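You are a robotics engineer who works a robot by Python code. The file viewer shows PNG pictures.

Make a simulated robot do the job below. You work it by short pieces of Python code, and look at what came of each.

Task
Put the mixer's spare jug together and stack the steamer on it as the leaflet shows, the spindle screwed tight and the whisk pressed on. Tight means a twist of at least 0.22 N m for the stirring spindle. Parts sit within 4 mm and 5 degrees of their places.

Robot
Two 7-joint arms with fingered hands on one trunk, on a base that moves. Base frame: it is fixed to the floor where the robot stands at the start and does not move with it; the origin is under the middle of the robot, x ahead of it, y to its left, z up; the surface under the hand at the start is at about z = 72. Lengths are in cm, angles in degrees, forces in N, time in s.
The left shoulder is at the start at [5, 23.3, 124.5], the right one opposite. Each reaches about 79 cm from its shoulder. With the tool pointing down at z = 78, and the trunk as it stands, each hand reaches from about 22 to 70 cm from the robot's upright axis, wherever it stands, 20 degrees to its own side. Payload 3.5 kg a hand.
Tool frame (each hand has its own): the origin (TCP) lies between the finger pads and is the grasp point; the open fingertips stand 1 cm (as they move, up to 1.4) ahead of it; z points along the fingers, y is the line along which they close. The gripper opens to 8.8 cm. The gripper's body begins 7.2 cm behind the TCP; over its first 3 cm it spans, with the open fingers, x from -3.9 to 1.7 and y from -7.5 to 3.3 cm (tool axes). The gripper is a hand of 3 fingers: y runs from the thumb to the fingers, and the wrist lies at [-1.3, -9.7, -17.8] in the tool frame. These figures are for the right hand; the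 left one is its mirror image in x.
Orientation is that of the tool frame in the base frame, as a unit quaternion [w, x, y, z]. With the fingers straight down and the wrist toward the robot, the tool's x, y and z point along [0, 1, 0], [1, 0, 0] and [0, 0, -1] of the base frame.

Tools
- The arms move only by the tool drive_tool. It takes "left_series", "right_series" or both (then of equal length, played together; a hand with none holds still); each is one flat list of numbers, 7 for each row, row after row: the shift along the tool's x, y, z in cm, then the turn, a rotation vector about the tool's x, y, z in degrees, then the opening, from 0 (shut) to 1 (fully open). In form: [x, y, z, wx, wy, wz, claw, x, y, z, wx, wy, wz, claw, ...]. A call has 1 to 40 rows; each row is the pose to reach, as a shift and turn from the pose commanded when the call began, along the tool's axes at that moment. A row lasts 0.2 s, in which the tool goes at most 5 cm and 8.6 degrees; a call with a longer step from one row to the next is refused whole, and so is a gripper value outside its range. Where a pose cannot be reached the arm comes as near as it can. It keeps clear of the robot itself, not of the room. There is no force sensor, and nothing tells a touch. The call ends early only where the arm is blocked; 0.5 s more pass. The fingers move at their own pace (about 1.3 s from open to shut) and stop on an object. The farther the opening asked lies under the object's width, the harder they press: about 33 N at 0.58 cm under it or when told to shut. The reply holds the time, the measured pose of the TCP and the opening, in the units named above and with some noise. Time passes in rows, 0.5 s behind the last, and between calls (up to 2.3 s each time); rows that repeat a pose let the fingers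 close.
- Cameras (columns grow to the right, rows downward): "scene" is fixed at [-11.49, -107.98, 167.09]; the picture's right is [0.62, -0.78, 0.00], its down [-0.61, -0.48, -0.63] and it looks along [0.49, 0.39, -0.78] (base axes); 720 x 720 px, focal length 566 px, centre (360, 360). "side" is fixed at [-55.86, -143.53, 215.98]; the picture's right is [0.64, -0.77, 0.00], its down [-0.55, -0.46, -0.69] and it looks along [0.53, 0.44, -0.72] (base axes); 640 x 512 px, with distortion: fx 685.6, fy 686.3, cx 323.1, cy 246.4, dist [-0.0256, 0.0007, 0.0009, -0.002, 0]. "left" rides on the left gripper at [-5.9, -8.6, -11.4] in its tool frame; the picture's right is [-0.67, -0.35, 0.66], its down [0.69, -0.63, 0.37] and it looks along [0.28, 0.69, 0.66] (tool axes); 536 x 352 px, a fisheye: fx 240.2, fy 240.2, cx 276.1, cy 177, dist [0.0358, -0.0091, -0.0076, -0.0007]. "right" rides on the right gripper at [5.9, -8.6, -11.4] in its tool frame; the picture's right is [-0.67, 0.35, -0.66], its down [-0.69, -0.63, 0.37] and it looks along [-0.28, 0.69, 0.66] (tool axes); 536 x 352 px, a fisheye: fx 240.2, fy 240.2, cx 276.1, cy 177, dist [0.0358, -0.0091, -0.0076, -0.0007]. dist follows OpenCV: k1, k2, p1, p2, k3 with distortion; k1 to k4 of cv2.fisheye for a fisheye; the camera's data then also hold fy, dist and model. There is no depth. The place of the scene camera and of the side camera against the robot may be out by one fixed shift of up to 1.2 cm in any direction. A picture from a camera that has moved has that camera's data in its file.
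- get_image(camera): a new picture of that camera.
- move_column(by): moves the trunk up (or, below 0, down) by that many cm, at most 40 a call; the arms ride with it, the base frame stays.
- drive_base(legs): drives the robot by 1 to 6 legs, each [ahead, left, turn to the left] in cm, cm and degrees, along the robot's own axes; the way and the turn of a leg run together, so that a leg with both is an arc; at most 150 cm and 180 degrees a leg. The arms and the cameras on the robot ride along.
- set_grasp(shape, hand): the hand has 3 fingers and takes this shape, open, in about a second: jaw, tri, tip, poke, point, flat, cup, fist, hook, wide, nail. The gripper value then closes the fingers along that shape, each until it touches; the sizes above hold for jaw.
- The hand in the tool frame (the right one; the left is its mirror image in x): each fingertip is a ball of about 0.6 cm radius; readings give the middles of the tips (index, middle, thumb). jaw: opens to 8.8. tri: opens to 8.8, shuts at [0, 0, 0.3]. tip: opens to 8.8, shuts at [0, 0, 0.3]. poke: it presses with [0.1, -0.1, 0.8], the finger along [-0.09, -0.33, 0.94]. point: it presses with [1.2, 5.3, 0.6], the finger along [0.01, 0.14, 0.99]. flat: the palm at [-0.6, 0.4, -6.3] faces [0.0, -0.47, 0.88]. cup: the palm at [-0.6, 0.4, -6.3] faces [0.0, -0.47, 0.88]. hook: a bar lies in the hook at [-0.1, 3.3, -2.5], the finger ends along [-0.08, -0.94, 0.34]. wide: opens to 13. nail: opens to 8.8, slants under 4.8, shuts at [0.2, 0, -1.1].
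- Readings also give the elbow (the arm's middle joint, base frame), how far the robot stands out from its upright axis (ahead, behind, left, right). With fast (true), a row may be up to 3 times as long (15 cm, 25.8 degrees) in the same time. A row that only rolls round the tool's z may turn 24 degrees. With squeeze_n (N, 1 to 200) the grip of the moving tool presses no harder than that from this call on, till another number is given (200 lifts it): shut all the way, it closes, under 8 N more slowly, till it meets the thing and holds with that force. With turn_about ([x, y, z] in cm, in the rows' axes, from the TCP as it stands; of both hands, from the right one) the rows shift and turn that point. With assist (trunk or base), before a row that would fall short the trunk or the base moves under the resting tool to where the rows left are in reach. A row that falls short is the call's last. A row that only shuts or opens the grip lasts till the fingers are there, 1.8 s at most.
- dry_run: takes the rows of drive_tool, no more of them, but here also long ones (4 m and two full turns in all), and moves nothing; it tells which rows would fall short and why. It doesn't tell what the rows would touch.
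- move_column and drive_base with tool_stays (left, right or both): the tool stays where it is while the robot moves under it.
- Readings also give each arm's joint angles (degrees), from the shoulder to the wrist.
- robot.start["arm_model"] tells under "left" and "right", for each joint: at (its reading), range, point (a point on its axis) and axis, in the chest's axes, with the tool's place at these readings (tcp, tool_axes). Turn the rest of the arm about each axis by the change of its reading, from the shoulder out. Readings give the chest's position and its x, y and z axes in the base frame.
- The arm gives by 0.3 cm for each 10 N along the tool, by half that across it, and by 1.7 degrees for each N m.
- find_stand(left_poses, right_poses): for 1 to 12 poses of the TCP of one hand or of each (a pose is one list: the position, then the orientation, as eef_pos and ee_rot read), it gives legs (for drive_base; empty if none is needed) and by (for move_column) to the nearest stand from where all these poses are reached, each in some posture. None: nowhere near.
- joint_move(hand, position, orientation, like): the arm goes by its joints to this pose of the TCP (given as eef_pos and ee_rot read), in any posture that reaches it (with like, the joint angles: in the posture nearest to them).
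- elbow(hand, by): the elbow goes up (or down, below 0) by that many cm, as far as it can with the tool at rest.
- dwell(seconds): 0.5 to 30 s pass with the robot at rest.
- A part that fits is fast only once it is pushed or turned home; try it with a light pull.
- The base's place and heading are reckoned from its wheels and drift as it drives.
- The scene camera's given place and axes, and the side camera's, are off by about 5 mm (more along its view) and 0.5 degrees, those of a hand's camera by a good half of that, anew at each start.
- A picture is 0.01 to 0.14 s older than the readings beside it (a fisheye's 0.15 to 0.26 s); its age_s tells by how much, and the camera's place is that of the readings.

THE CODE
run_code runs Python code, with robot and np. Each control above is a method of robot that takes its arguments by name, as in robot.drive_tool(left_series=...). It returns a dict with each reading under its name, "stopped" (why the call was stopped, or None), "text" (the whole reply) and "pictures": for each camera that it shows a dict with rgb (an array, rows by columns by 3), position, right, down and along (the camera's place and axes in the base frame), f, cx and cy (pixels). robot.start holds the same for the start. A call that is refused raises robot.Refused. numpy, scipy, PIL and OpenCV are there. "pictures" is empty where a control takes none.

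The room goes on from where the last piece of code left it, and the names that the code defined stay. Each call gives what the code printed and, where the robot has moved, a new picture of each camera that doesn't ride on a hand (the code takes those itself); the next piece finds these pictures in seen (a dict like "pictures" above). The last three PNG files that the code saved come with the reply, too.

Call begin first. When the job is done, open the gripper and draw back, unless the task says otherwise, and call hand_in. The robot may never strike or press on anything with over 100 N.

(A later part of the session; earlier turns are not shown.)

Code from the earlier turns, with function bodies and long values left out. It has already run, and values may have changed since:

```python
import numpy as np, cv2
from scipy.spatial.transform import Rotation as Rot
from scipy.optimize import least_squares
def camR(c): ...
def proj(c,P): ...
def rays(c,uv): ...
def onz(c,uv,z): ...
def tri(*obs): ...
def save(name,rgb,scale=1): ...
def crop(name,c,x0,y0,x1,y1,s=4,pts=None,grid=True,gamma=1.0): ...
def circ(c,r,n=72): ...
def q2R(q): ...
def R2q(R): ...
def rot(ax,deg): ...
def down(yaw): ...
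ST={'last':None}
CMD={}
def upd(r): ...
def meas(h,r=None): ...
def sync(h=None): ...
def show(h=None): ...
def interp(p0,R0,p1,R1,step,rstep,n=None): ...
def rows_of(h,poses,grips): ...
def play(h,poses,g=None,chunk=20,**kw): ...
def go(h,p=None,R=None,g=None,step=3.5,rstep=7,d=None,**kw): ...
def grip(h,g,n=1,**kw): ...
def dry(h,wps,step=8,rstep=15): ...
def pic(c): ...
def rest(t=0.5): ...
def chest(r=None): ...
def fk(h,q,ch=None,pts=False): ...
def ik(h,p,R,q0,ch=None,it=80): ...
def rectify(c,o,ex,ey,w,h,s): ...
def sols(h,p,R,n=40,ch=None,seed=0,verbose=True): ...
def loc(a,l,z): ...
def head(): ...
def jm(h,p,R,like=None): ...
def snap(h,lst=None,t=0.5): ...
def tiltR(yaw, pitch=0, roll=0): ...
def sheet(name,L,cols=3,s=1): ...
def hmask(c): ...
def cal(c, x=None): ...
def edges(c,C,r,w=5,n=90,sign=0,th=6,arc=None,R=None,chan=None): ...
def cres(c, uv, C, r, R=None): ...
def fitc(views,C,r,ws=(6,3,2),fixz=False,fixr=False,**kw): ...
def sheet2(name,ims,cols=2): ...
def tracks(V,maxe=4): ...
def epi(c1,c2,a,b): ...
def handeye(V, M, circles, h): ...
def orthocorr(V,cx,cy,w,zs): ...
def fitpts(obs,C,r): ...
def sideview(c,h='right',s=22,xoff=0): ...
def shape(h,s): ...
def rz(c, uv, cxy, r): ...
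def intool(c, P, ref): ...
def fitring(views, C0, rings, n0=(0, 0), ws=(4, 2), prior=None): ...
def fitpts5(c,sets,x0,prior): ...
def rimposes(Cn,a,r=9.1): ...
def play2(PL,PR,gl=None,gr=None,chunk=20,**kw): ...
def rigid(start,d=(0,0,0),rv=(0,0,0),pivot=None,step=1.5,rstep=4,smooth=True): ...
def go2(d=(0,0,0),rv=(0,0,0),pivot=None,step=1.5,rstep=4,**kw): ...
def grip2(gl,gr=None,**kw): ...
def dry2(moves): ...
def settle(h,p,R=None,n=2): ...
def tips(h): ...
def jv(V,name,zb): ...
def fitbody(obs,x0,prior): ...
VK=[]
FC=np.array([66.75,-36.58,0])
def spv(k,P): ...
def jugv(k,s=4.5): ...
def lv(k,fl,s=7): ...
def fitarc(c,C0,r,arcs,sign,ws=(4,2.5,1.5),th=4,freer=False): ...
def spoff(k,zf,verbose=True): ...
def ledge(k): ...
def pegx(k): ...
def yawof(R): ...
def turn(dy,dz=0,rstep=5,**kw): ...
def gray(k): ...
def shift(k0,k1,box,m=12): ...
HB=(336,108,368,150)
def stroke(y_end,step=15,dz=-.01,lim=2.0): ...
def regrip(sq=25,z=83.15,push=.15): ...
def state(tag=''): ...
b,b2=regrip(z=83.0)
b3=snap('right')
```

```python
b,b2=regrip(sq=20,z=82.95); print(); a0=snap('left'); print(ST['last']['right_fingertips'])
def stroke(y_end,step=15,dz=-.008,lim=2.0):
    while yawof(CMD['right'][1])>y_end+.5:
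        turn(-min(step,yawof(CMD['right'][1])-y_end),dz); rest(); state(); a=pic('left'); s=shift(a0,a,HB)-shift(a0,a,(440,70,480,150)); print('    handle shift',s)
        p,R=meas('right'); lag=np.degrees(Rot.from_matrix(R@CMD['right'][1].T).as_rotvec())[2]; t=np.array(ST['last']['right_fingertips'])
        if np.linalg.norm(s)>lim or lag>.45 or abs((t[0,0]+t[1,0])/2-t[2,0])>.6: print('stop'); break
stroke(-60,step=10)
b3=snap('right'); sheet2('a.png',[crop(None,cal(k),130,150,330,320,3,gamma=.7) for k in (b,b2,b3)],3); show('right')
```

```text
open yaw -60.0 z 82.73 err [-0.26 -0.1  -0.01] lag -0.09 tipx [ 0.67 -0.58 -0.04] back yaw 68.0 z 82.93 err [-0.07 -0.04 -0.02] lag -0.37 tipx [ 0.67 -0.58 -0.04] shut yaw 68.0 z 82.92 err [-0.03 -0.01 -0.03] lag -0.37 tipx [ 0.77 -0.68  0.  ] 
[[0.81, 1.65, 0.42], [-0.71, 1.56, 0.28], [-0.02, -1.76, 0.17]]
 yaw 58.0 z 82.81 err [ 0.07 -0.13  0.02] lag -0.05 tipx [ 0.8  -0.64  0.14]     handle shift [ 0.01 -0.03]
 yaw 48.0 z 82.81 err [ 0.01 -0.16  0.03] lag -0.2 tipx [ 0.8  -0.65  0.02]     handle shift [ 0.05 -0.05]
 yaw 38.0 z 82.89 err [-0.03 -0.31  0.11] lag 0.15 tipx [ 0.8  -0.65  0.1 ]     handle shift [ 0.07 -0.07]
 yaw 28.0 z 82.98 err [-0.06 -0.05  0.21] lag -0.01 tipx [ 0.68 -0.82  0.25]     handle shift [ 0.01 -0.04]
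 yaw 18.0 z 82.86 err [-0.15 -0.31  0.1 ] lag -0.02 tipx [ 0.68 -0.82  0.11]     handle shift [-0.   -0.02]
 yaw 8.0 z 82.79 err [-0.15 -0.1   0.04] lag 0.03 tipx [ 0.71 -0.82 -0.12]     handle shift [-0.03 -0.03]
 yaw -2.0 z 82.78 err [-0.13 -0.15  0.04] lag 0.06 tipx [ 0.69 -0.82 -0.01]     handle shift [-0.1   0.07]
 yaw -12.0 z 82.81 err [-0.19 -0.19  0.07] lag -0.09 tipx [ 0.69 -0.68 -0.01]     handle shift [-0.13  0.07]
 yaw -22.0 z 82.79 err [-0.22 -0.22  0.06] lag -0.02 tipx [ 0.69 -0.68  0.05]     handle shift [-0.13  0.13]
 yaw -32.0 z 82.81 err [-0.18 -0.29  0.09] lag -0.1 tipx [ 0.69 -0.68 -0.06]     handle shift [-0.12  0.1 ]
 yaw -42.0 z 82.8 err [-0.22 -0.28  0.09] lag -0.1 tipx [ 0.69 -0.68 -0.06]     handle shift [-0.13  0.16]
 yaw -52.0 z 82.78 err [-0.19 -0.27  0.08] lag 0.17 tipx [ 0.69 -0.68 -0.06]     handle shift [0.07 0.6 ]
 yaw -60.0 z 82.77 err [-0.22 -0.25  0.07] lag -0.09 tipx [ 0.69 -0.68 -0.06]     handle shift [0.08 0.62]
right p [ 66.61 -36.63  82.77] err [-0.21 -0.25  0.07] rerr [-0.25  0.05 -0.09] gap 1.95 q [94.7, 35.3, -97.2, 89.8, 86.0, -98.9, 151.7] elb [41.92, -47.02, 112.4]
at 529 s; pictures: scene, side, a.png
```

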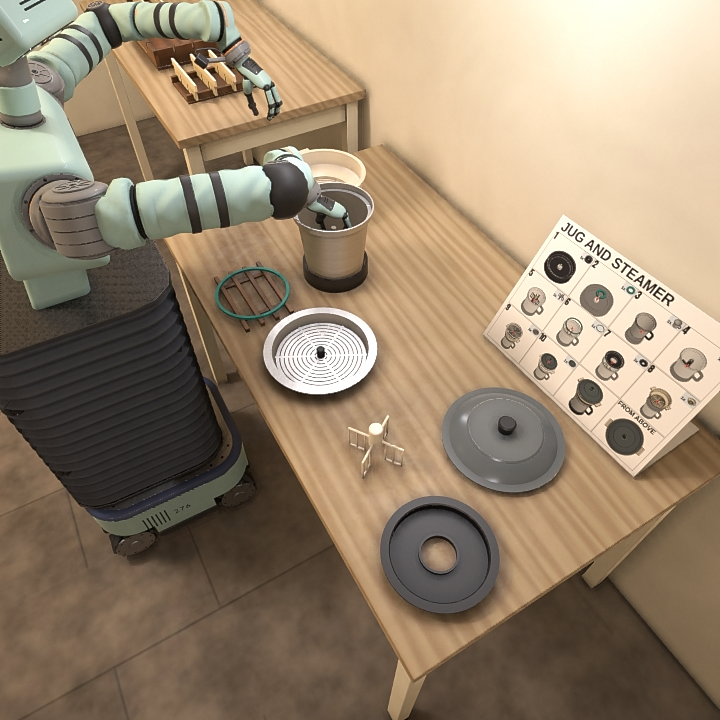

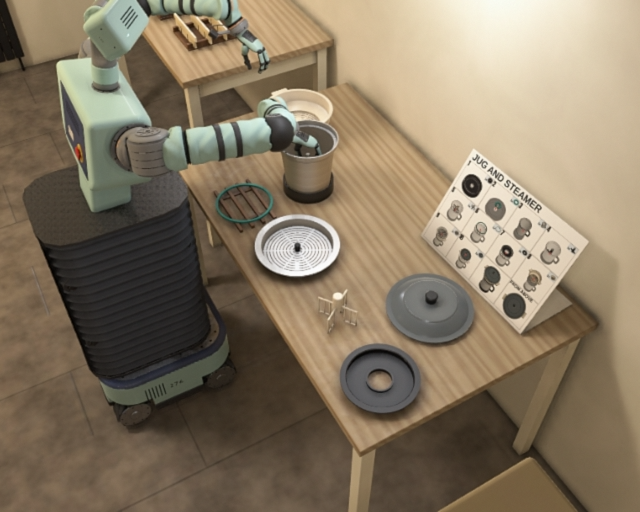

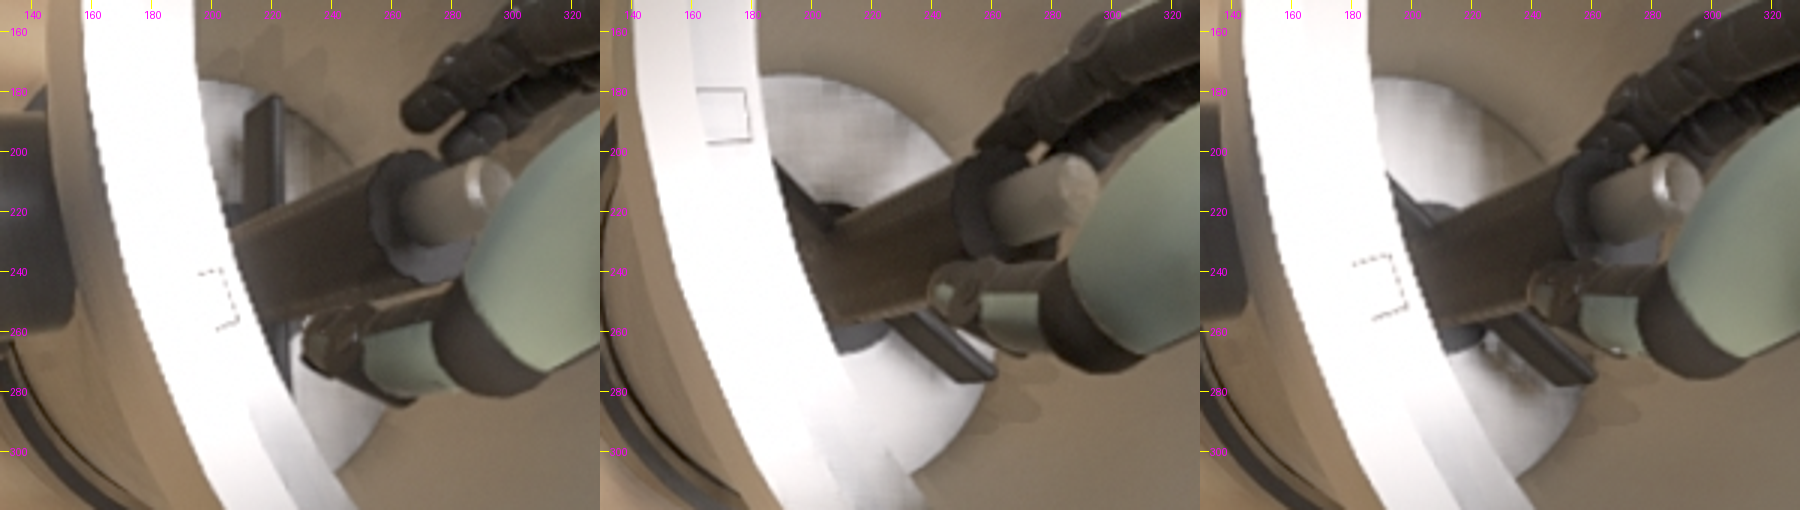

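```python
b,b2=regrip(sq=20,z=82.92); print(); a0=snap('left'); print(ST['last']['right_fingertips'])
stroke(-60,step=10)
b3=snap('right'); sheet2('a.png',[crop(None,cal(k),130,150,330,320,3,gamma=.7) for k in (b,b2,b3)],3); show('right')
```

```text
open yaw -60.0 z 82.66 err [-0.19 -0.07 -0.04] lag -0.2 tipx [ 0.7  -0.7  -0.01] back yaw 68.0 z 82.94 err [-0.17 -0.07  0.02] lag -0.15 tipx [ 0.7  -0.7  -0.01] shut yaw 68.0 z 82.92 err [-0.15 -0.03  0.  ] lag -0.15 tipx [ 0.91 -0.77  0.  ] 
[[0.91, 1.74, 0.31], [-0.77, 1.64, 0.34], [0.0, -1.76, 0.16]]
 yaw 58.0 z 82.79 err [-0.18  0.05  0.03] lag -0.16 tipx [ 0.69 -0.94  0.05]     handle shift [-0.04  0.03]
 yaw 48.0 z 82.77 err [-0.16  0.02  0.02] lag -0.31 tipx [ 0.69 -0.76  0.05]     handle shift [-0.01  0.02]
 yaw 38.0 z 82.77 err [-0.15  0.04  0.02] lag -0.1 tipx [ 0.59 -0.66 -0.09]     handle shift [-0.09  0.1 ]
 yaw 28.0 z 82.77 err [-0.2   0.04  0.03] lag -0.16 tipx [ 0.79 -0.77 -0.2 ]     handle shift [-0.07  0.04]
 yaw 18.0 z 82.77 err [-0.15 -0.02  0.04] lag -0.18 tipx [ 0.79 -0.81  0.02]     handle shift [-0.13  0.09]
 yaw 8.0 z 82.77 err [-0.17 -0.03  0.05] lag -0.3 tipx [ 0.79 -0.81  0.  ]     handle shift [-0.14  0.08]
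 yaw -2.0 z 82.75 err [-0.19 -0.01  0.04] lag 0.06 tipx [ 0.79 -0.81  0.  ]     handle shift [-0.13  0.14]
 yaw -12.0 z 82.73 err [-0.16  0.01  0.02] lag -0.34 tipx [ 0.79 -0.81 -0.12]     handle shift [-0.23  0.23]
 yaw -22.0 z 82.66 err [-0.27  0.02 -0.04] lag -0.17 tipx [ 0.62 -0.81 -0.06]     handle shift [-0.12  0.05]
 yaw -32.0 z 82.66 err [-0.26  0.   -0.03] lag -0.36 tipx [ 0.62 -0.81  0.  ]     handle shift [-0.09  0.09]
 yaw -42.0 z 82.65 err [-0.26  0.03 -0.03] lag -0.35 tipx [ 0.61 -0.81 -0.07]     handle shift [-0.12  0.1 ]
 yaw -52.0 z 82.64 err [-0.24  0.06 -0.03] lag -0.3 tipx [ 0.7  -0.8  -0.35]     handle shift [-0.06  0.11]
 yaw -60.0 z 82.62 err [-0.3   0.   -0.05] lag -0.2 tipx [ 0.7  -0.68 -0.11]     handle shift [-0.15  0.2 ]
right p [ 66.53 -36.38  82.62] err [-0.29  0.   -0.05] rerr [-0.25  0.05 -0.2 ] gap 2.01 q [97.9, 34.5, -102.0, 89.4, 87.0, -94.5, 151.8] elb [42.23, -46.2, 113.78]
at 557 s; pictures: scene, side, a.png
```

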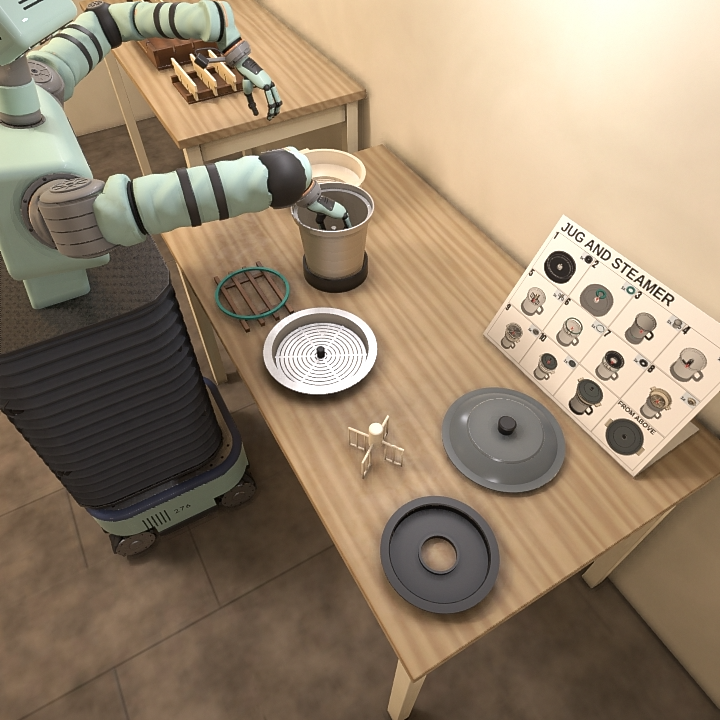

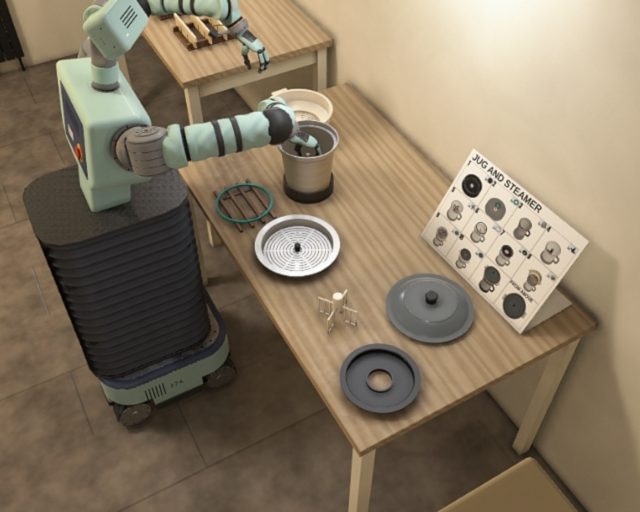

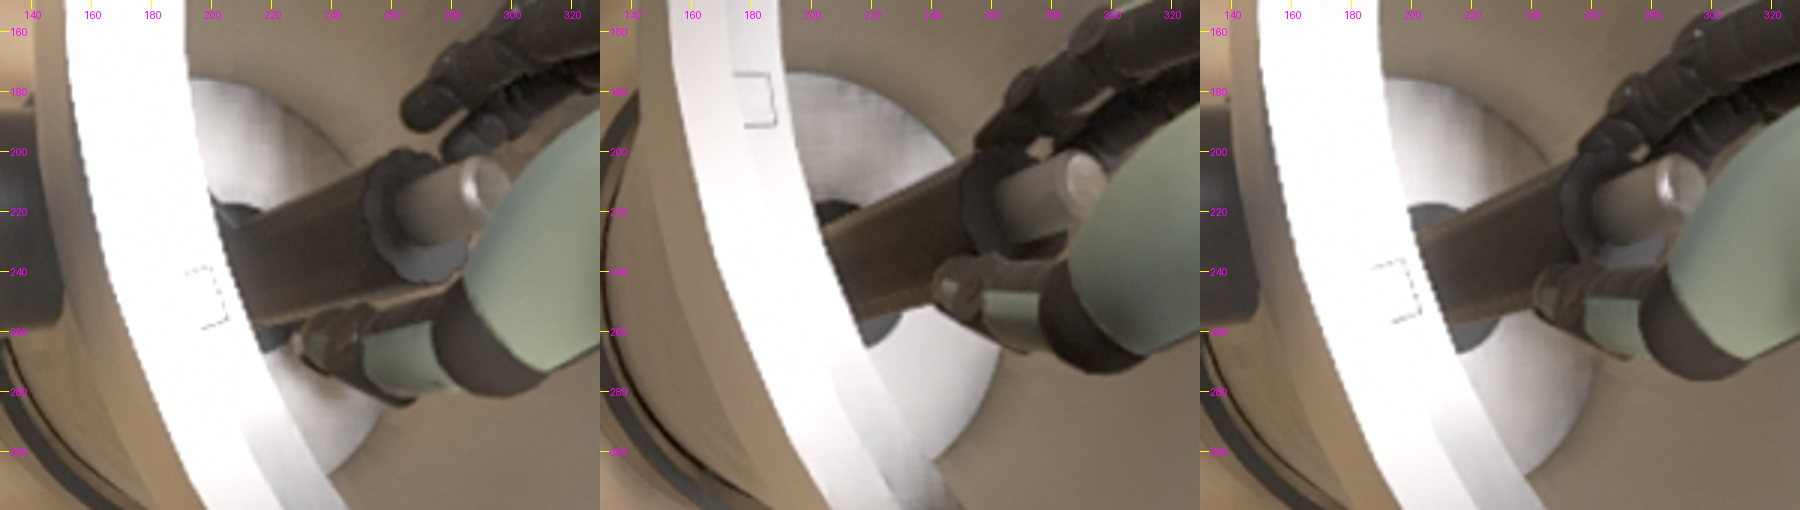

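```python
grip('right',.55); go('right',R=down(-20),rstep=8); go('right',d=[0,0,14],step=2.5)
upd(robot.elbow(hand='right',by=-5)); show('right')
VM=[]
for p,R in [([69,-44,97],tiltR(-23,-8)),([66,-38,96],tiltR(25,-5)),([66.7,-36.6,93],tiltR(-50,0)),([66.7,-36.6,93],tiltR(60,0))]:
    go('right',p,R); snap('right',VM)
C=[cal(c) for c in VM]
sheet2('a.png',[crop(None,C[i],int(u)-60,int(v)-55,int(u)+60,int(v)+55,6,pts=[[FC[0],FC[1],85.5],circ([FC[0],FC[1],75.1],2.3,24)],gamma=.7) for i in range(4) for u,v in proj(C[i],[FC[0],FC[1],79])],2)
rim=fitc(VM,[FC[0],FC[1],91.5],9.16,ws=(4,3,2),sign=-1); flo=fitc(VM,[FC[0],FC[1],74.9],6.48,ws=(3,2),sign=-1)
```

```text
right p [ 66.68 -36.53  96.67] err [-0.14 -0.15  0.  ] rerr [-0.19 -0.13 -0.2 ] gap 4.74 q [96.0, 54.0, -79.0, 104.8, 84.1, -85.2, 100.9] elb [35.39, -53.25, 117.58]
circle [ 66.67 -36.34  91.28   9.25] n [55, 57, 54, 56] med 0.32
circle [ 66.67 -36.35  74.64   6.55] n [90, 77, 61, 69] med 0.26
at 573 s; pictures: scene, side, a.png
```

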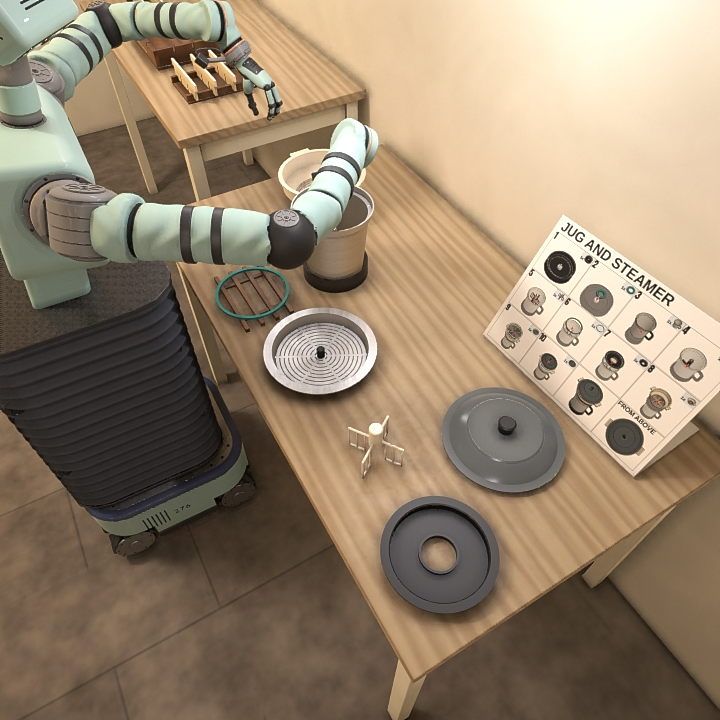

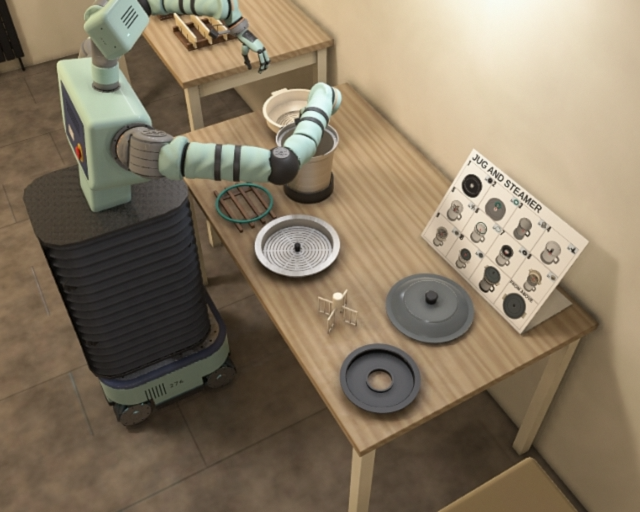

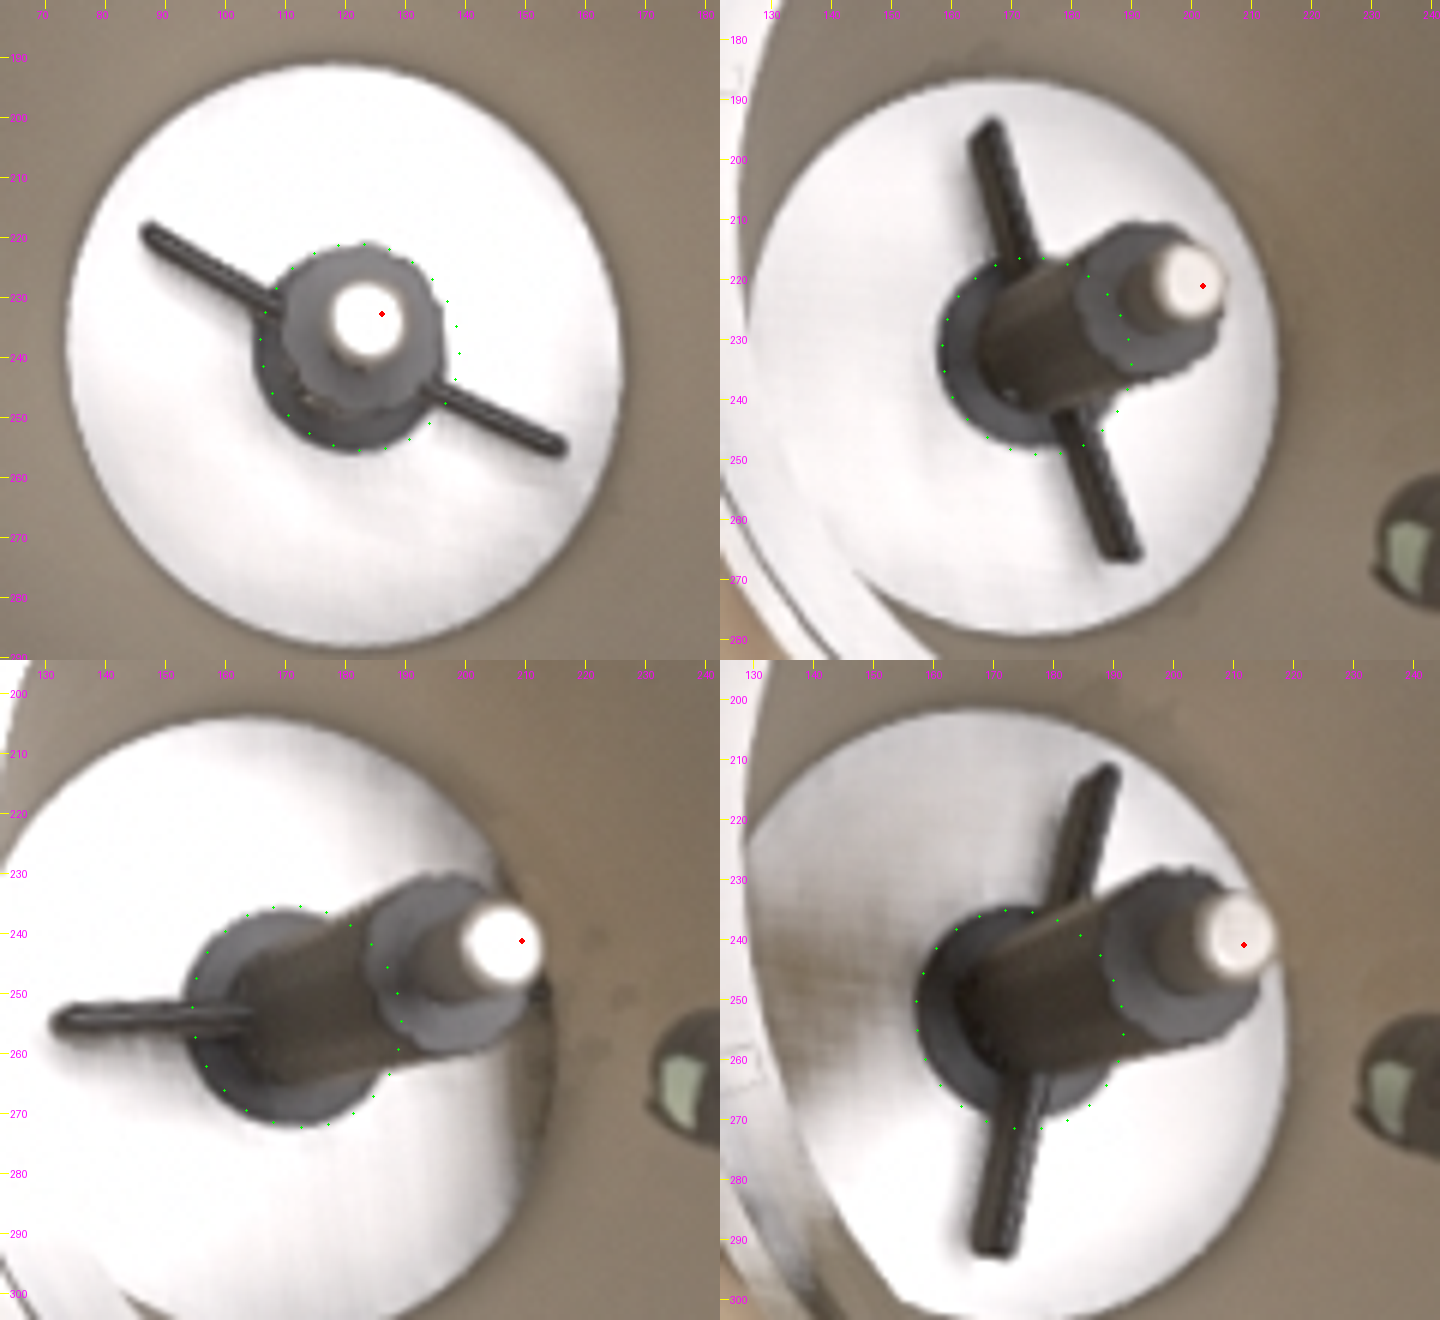

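```python
print('peg',tri((C[0],(123.7,233.5)),(C[1],(199.7,220.3)),(C[2],(206.2,241.7)),(C[3],(210.3,239.3))))
peg=fitc(VM,[66.67,-36.35,85.35],.62,ws=(2.5,2),sign=-1)
def arcfit(V,C0,r,arcs,sign):
    x=np.r_[C0,r].astype(float)
    for w in (3,2):
        E=[]
        for k in V:
            az=np.degrees(np.arctan2(k['position'][1]-x[1],k['position'][0]-x[0]))
            E.append(np.concatenate([edges(cal(k),x[:3],x[3],w,n=30,sign=sign,arc=(az+a,az+b)) for a,b in arcs]))
        s=least_squares(lambda y:np.concatenate([cres(cal(k),e,y[:3],y[3]) for k,e in zip(V,E)]),x,loss='cauchy',f_scale=.4); x=s.x
    print(x,np.median(np.abs(s.fun))); return x
fl=arcfit(VM,[66.67,-36.35,74.9],2.3,[(-110,0),(0,110)],1)
print('blade tips',tri((C[0],(87.5,219)),(C[1],(167,194.5)),(C[2],(134.5,254.3)),(C[3],(189,212.5))),tri((C[0],(155.3,255)),(C[1],(190,265)),(C[3],(171.7,291))))
print('floor size at fixed r'); fitc(VM,flo[:3],6.5,ws=(2,),sign=-1,fixr=True); fitc(VK[:4],[66.72,-36.5,74.9],6.5,ws=(2,),sign=-1,fixr=True)
fitc(VM,rim[:3],9.2,ws=(2,),sign=-1,fixr=True); fitc(VK[:4],[66.72,-36.55,91.5],9.2,ws=(2,),sign=-1,fixr=True)
sA=robot.start['pictures']['scene']; sB=pic('scene')
```

```text
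peg (array([ 66.71, -36.39,  85.21]), [0.07, 0.03, 0.08, 0.02])
circle [ 66.72 -36.41  85.3    0.56] n [90, 90, 90, 90] med 0.39
[ 66.74 -36.43  74.82   2.31] 0.19793266753539218
blade tips (array([ 67.42, -31.51,  77.06]), [0.08, 0.03, 0.04, 0.02]) (array([ 65.91, -41.2 ,  77.39]), [0.04, 0.04, 0.06])
floor size at fixed r
circle [ 66.63 -36.35  74.83   6.5 ] n [90, 78, 63, 70] med 0.3
circle [ 66.72 -36.5   74.92   6.5 ] n [90, 90, 90, 61] med 0.25
circle [ 66.64 -36.33  91.35   9.2 ] n [52, 57, 55, 57] med 0.42
circle [ 66.75 -36.55  91.42   9.2 ] n [47, 78, 60, 32] med 0.34
at 573 s; pictures: none, as the robot has not moved
```

```python
go('right',[66.82,-36.36,88],down(68),step=2); go('right',[66.82,-36.36,82.85],down(68),step=1.5); rest(); state('in')
grip('right',0,squeeze_n=20); b2=snap('right'); state('shut'); go('right',d=[0,0,-.2]); a0=snap('left'); print()
stroke(-60,step=10)
b3=snap('right'); sheet2('a.png',[crop(None,cal(k),130,150,330,320,3,gamma=.7) for k in (b2,b3)],3); show('right')
```

```text
in yaw 68.0 z 82.62 err [-0.14 -0.2  -0.23] lag -0.37 tipx [ 0.76 -0.62  0.  ] shut yaw 68.0 z 82.6 err [-0.13 -0.14 -0.25] lag -0.37 tipx [ 0.81 -0.8  -0.04] 
 yaw 58.0 z 82.55 err [-0.11 -0.11 -0.09] lag -0.16 tipx [ 0.81 -0.8  -0.16]     handle shift [-0.1   0.05]
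 yaw 48.0 z 82.54 err [-0.09 -0.11 -0.09] lag 0.06 tipx [ 0.81 -0.8   0.  ]     handle shift [-0.15  0.07]
 yaw 38.0 z 82.54 err [-0.11 -0.11 -0.09] lag -0.05 tipx [ 0.81 -0.8  -0.09]     handle shift [-0.12  0.02]
 yaw 28.0 z 82.55 err [-0.1  -0.13 -0.07] lag -0.26 tipx [ 0.6  -0.8   0.13]     handle shift [-0.13  0.03]
 yaw 18.0 z 82.55 err [-0.1  -0.08 -0.06] lag -0.27 tipx [ 0.61 -0.8   0.03]     handle shift [-0.11  0.04]
 yaw 8.0 z 82.55 err [-0.09 -0.1  -0.05] lag 0.03 tipx [ 0.61 -0.8   0.03]     handle shift [-0.19  0.08]
 yaw -2.0 z 82.54 err [-0.08 -0.08 -0.05] lag -0.27 tipx [ 0.61 -0.8  -0.15]     handle shift [-0.14  0.01]
 yaw -12.0 z 82.54 err [-0.11 -0.13 -0.05] lag 0.07 tipx [ 0.84 -0.8  -0.17]     handle shift [-0.18 -0.1 ]
 yaw -22.0 z 82.53 err [-0.11 -0.15 -0.05] lag -0.17 tipx [ 0.86 -0.8  -0.17]     handle shift [-0.06 -0.22]
 yaw -32.0 z 82.51 err [-0.09 -0.13 -0.06] lag 0.15 tipx [ 0.73 -0.8  -0.03]     handle shift [-0.14 -0.13]
 yaw -42.0 z 82.57 err [-0.15 -0.12  0.01] lag 0.16 tipx [ 0.72 -0.8  -0.15]     handle shift [-0.14 -0.17]
 yaw -52.0 z 82.56 err [-0.16 -0.13  0.01] lag 0.28 tipx [ 0.83 -0.8  -0.15]     handle shift [-0.92 -1.  ]
 yaw -60.0 z 82.57 err [-0.17 -0.12  0.02] lag 0.74 tipx [ 0.76 -0.8  -0.15]     handle shift [-1.66 -1.53]
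stop
right p [ 66.65 -36.49  82.57] err [-0.17 -0.13  0.02] rerr [-0.39  0.13  0.85] gap 1.9 q [76.7, 33.5, -72.9, 89.5, 77.5, -117.3, 147.4] elb [39.21, -47.94, 104.55]
at 596 s; pictures: scene, side, a.png
```

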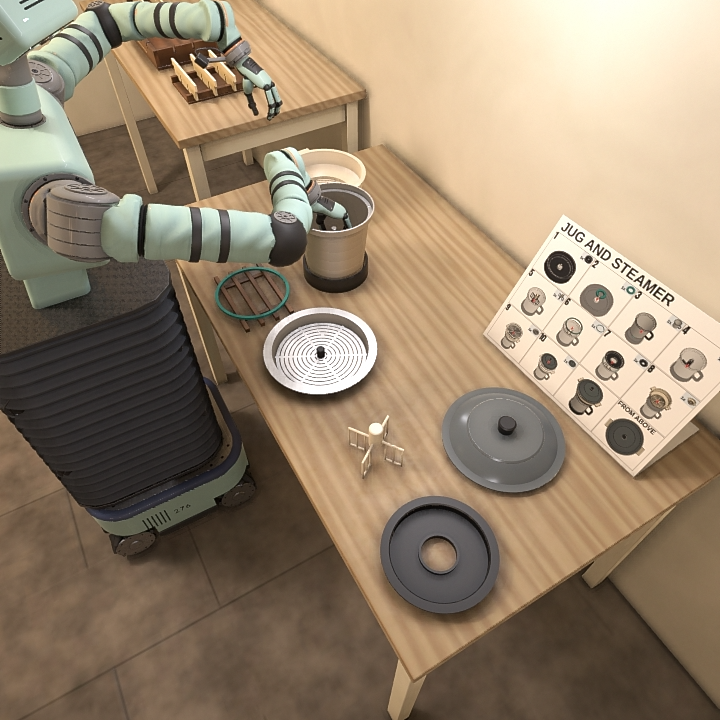

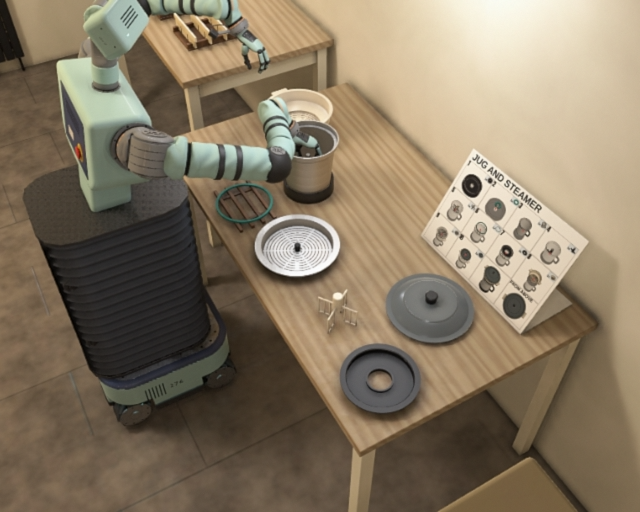

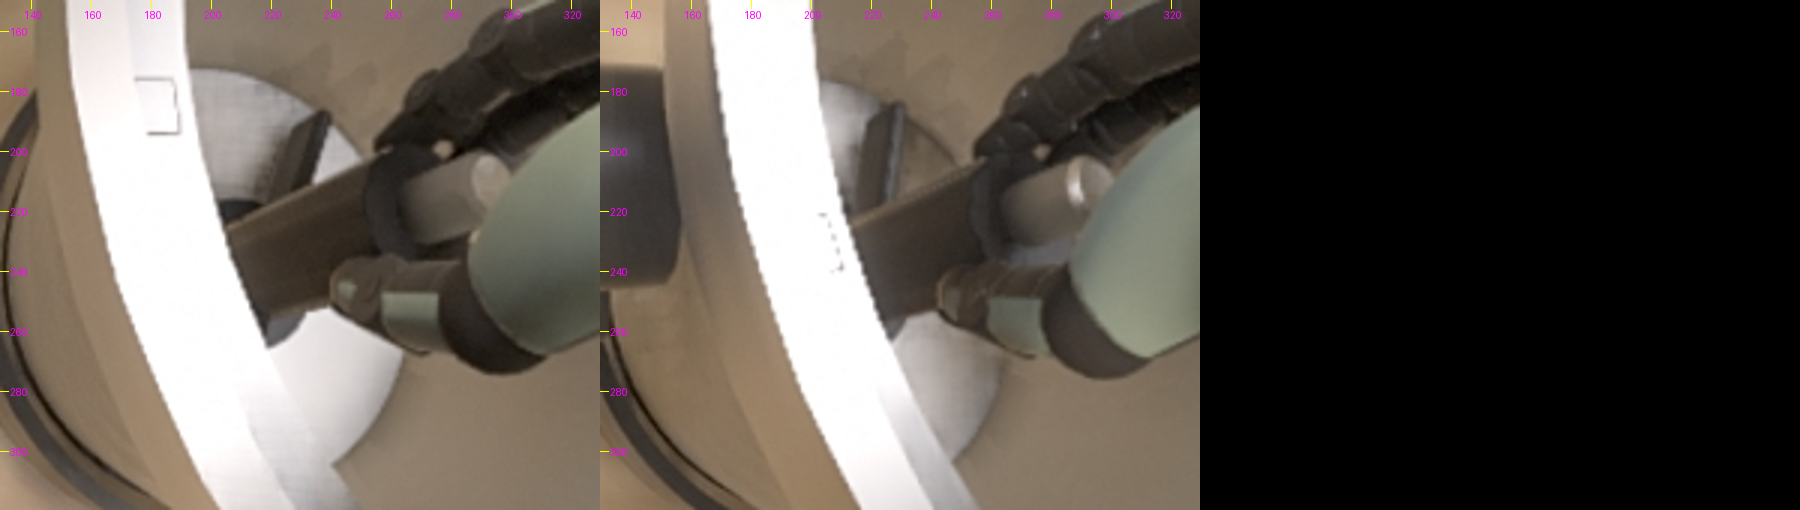

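```python
def camrot(k0,k1):
    # turn of the camera between two pictures, from table/background features (depth from the table plane)
    g0,g1=gray(k0).astype(np.uint8),gray(k1).astype(np.uint8); c=cal(k0); m=hmask(k0).copy()
    yy,xx=np.mgrid[:352,:536]; uv=np.stack([xx.ravel(),yy.ravel()],1); d=rays(c,uv); p=np.array(c['position']); 
    t=(71.9-p[2])/np.minimum(d[:,2],-1e-3); X=p+d*t[:,None]
    # drop everything near the jug
    ok=(d[:,2]<-.25)
    for z in (72,76,80,84,88,92):
        Y=p+d*((z-p[2])/np.minimum(d[:,2],-1e-3))[:,None]; ok&=np.hypot(Y[:,0]-FC[0],Y[:,1]-FC[1])>(10.5 if z>88 else 9)
    ok&=(X[:,:2]@np.array([.922,-.388])>48)&(X[:,:2]@np.array([.922,-.388])<112)
    m=cv2.erode((m*ok.reshape(352,536)).astype(np.uint8),np.ones((13,13),np.uint8))
    pts=cv2.goodFeaturesToTrack(g0,200,.01,6,mask=m); p1,st,_=cv2.calcOpticalFlowPyrLK(g0,g1,pts,None,winSize=(17,17),maxLevel=1)
    a=pts[st[:,0]==1,0]; b=p1[st[:,0]==1,0]; X=onz(c,a,71.9); tp=k0['tp']
    def f(y):
        Q=Rot.from_rotvec(np.radians(y[3:])).as_matrix(); return np.r_[(proj(c,(X-tp-y[:3])@Q+tp)-b).ravel(),y[:3]/.3*.2]
    s=least_squares(f,np.zeros(6),loss='cauchy',f_scale=.2); sd=np.sqrt(np.diag(np.linalg.inv(s.jac.T@s.jac)))*.2
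    print('n',len(a),'shift',s.x[:3],'turn',s.x[3:],'sd',sd[3:],'med',np.median(np.abs(s.fun)).round(2)); return s.x,a
kA=snap('right'); lA=snap('left'); qA=np.array(ST['last']['right_joint angles']); state('loaded'); print()
grip('right',.55); kB=snap('right'); lB=snap('left'); qB=np.array(ST['last']['right_joint angles']); state('open'); print(); print(qA-qB)
y,a=camrot(kB,kA)
print('cam reading turn',np.degrees(Rot.from_matrix(camR(kA).T@camR(kB)).as_rotvec()))
im=kA['rgb'].copy()
for u,v in a: cv2.circle(im,(int(u),int(v)),2,(0,255,0),-1)
save('a.png',np.vstack([im,kB['rgb']]),1.6)
```

```text
loaded yaw -60.0 z 82.41 err [-0.17  0.02 -0.14] lag 0.38 tipx [ 0.76 -0.8  -0.11] 
open yaw -60.0 z 82.56 err [-0.12 -0.14  0.01] lag -0.2 tipx [ 0.62 -0.71 -0.02] 
[-0.1  0.2  0.   0.3 -0.3  0.4 -0.7]
n 36 shift [0.18 1.41 1.85] turn [-4.82  2.35  0.17] sd [0.83 0.51 0.11] med 0.94
cam reading turn [-0.   -0.02  0.55]
at 600 s; pictures: scene, side, a.png
```

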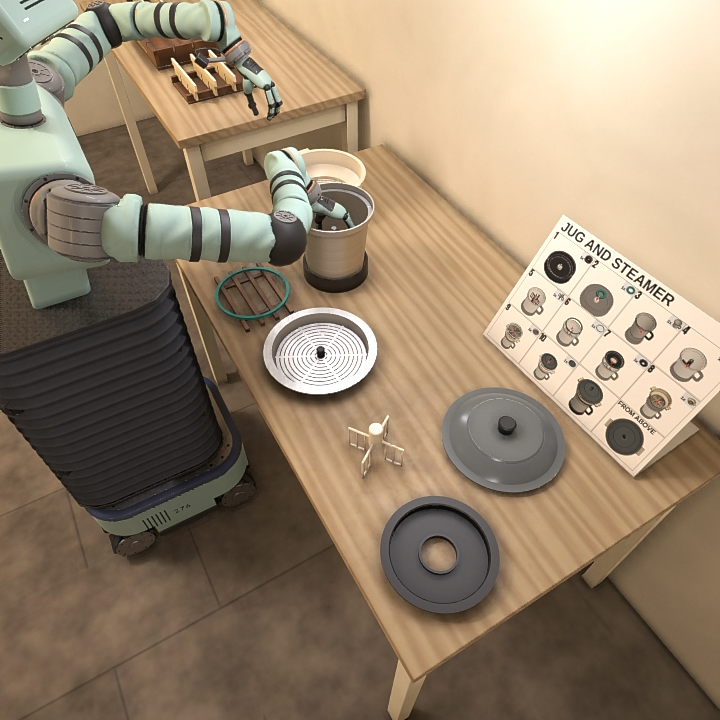

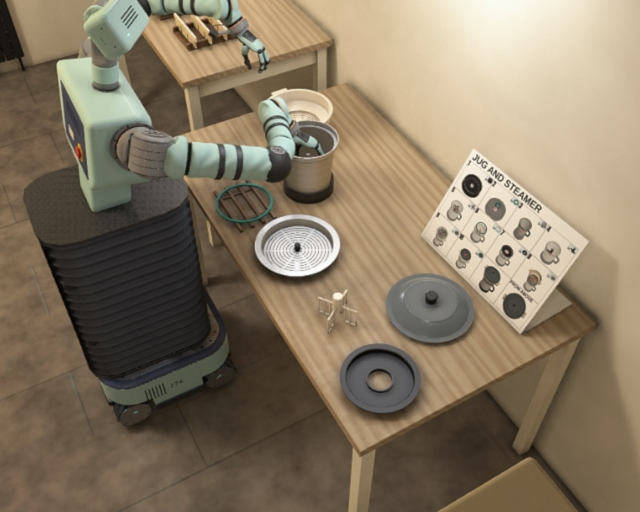

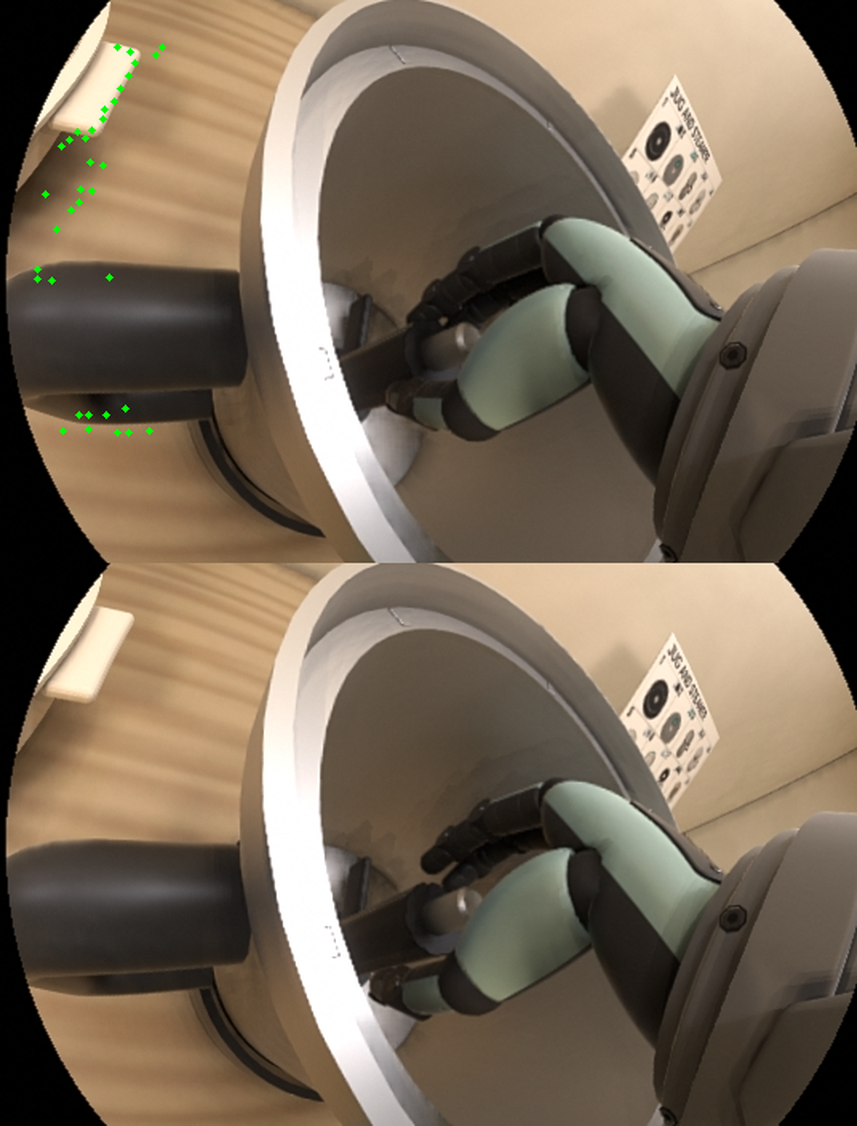

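```python
def camyaw(k):
    R=camR(k).T@np.array([[-0.6696,0.348,-0.656],[-0.685,-0.6305,0.365],[-0.2868,0.6938,0.6606]]); return yawof(R)
Pq=np.array([66.80,-36.36,82.8]); yaws=[10,8,6,4,2,0,-2,-4,-6,-8,-10,-12,-14,-16,-18,-20]
go('right',Pq,down(14),rstep=8); base={}
for yw in yaws:
    go('right',Pq,down(yw)); k=snap('right'); base[yw]=k
print([(round(yawof(k['tR'])-yw,2),round(camyaw(k)-yw,2)) for yw,k in base.items()])
go('right',Pq,down(14),rstep=8); go('right',Pq,down(10)); 
sheet2('a.png',[crop(None,cal(base[yw]),0,0,536,352,1.5,grid=False) for yw in (10,-20)],1)
```

```text
[(np.float64(-0.02), np.float64(0.06)), (np.float64(-0.13), np.float64(0.08)), (np.float64(-0.0), np.float64(0.05)), (np.float64(-0.19), np.float64(-0.02)), (np.float64(-0.06), np.float64(0.0)), (np.float64(-0.08), np.float64(-0.01)), (np.float64(-0.11), np.float64(0.09)), (np.float64(0.03), np.float64(0.05)), (np.float64(-0.16), np.float64(0.03)), (np.float64(-0.11), np.float64(0.02)), (np.float64(-0.14), np.float64(0.08)), (np.float64(-0.02), np.float64(0.06)), (np.float64(0.03), np.float64(-0.04)), (np.float64(-0.1), np.float64(0.05)), (np.float64(0.02), np.float64(0.02)), (np.float64(-0.04), np.float64(-0.06))]
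at 619 s; pictures: scene, side, a.png
```

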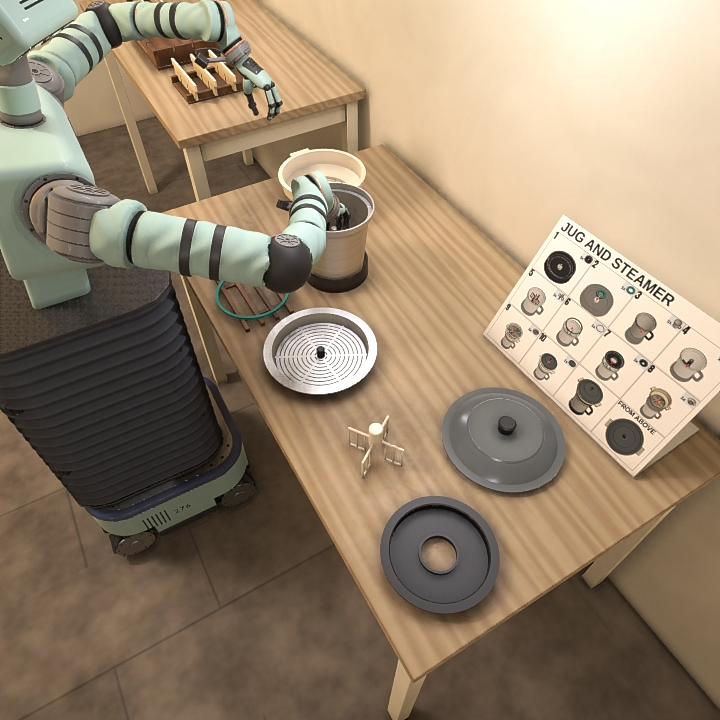

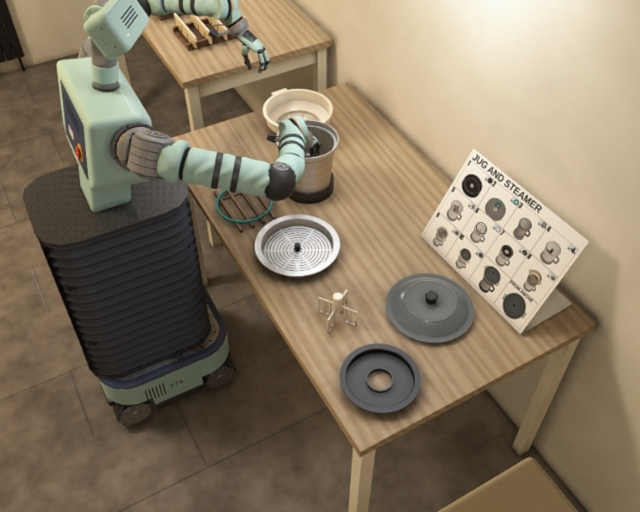

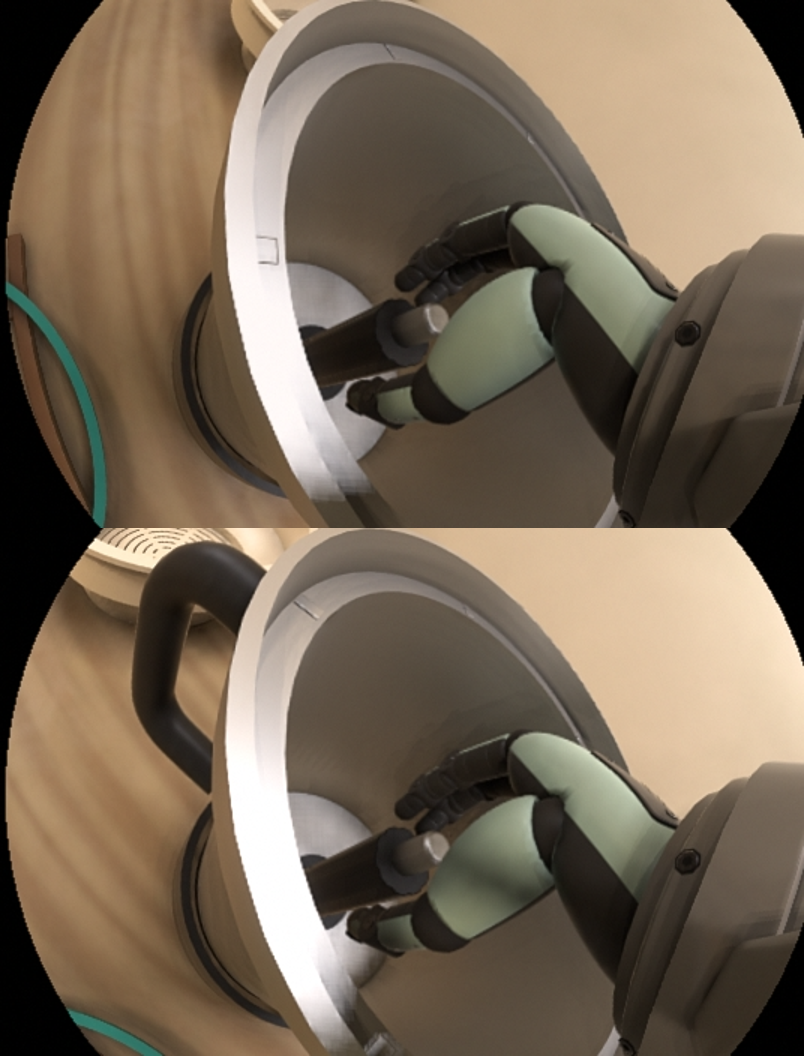

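```python
yaws=[66,64,62,60,58,56,54,52,50,48,46,44,42]; base={}
go('right',Pq,down(70),rstep=8)
for yw in yaws:
    go('right',Pq,down(yw)); base[yw]=snap('right')
print([(float(round(yawof(k['tR'])-yw,2)),float(round(camyaw(k)-yw,2))) for yw,k in base.items()])
go('right',Pq,down(70),rstep=8); go('right',Pq,down(66)); a0=snap('left')
grip('right',0,squeeze_n=24); go('right',d=[0,0,-.3]); T={}
def blade(k):
    return None
for yw in yaws[:8]:
    go('right',R=down(yw)); k=snap('right'); T[yw]=k; a=pic('left'); t=np.array(ST['last']['right_fingertips'])
    l1=yawof(k['tR'])-yawof(base[yw]['tR']); l2=camyaw(k)-camyaw(base[yw])
    print(yw,'lag',round(l1,2),round(l2,2),'Nm',round(l2/1.7,2),'dpos',k['tp']-base[yw]['tp'],'handle',shift(a0,a,HB)-shift(a0,a,(440,70,480,150)),'tipx',t[:,0])
    if l2>.8: break
ks=list(T); sheet2('a.png',[crop(None,cal(k),160,160,300,300,4,gamma=.7) for k in (T[ks[0]],T[ks[len(ks)//2]],T[ks[-1]],base[ks[0]],base[ks[len(ks)//2]],base[ks[-1]])],3)
```

```text
[(-0.01, 0.1), (-0.49, -0.21), (-0.02, 0.02), (0.09, 0.07), (-0.05, 0.11), (-0.08, -0.07), (0.0, 0.08), (-0.07, 0.09), (-0.13, -0.22), (-0.09, 0.13), (-0.05, 0.12), (0.1, 0.09), (0.1, 0.04)]
66 lag 0.0 -0.19 Nm -0.11 dpos [ 0.    0.07 -0.1 ] handle [-0.06  0.13] tipx [ 0.96 -0.8   0.05]
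64 lag 0.36 0.12 Nm 0.07 dpos [ 0.02  0.1  -0.05] handle [-0.12  0.12] tipx [ 0.94 -0.8   0.01]
62 lag 0.25 0.19 Nm 0.11 dpos [-0.02  0.05  0.12] handle [-0.2   0.21] tipx [ 0.94 -0.7  -0.03]
60 lag 0.25 0.31 Nm 0.18 dpos [-0.04  0.01  0.12] handle [-0.52 -0.55] tipx [ 0.59 -0.7  -0.05]
58 lag 0.58 0.44 Nm 0.26 dpos [-0.08 -0.09  0.18] handle [-0.9  -0.75] tipx [ 0.59 -0.7  -0.16]
56 lag 0.72 0.74 Nm 0.43 dpos [0.07 0.02 0.16] handle [-0.55 -0.61] tipx [ 0.59 -0.7  -0.16]
54 lag 0.61 0.51 Nm 0.3 dpos [0.12 0.02 0.12] handle [-0.64 -0.52] tipx [ 0.76 -0.7  -0.16]
52 lag 0.73 0.63 Nm 0.37 dpos [-0.03 -0.02 -0.02] handle [-0.69 -0.49] tipx [ 0.76 -0.7  -0.05]
at 647 s; pictures: scene, side, a.png
```

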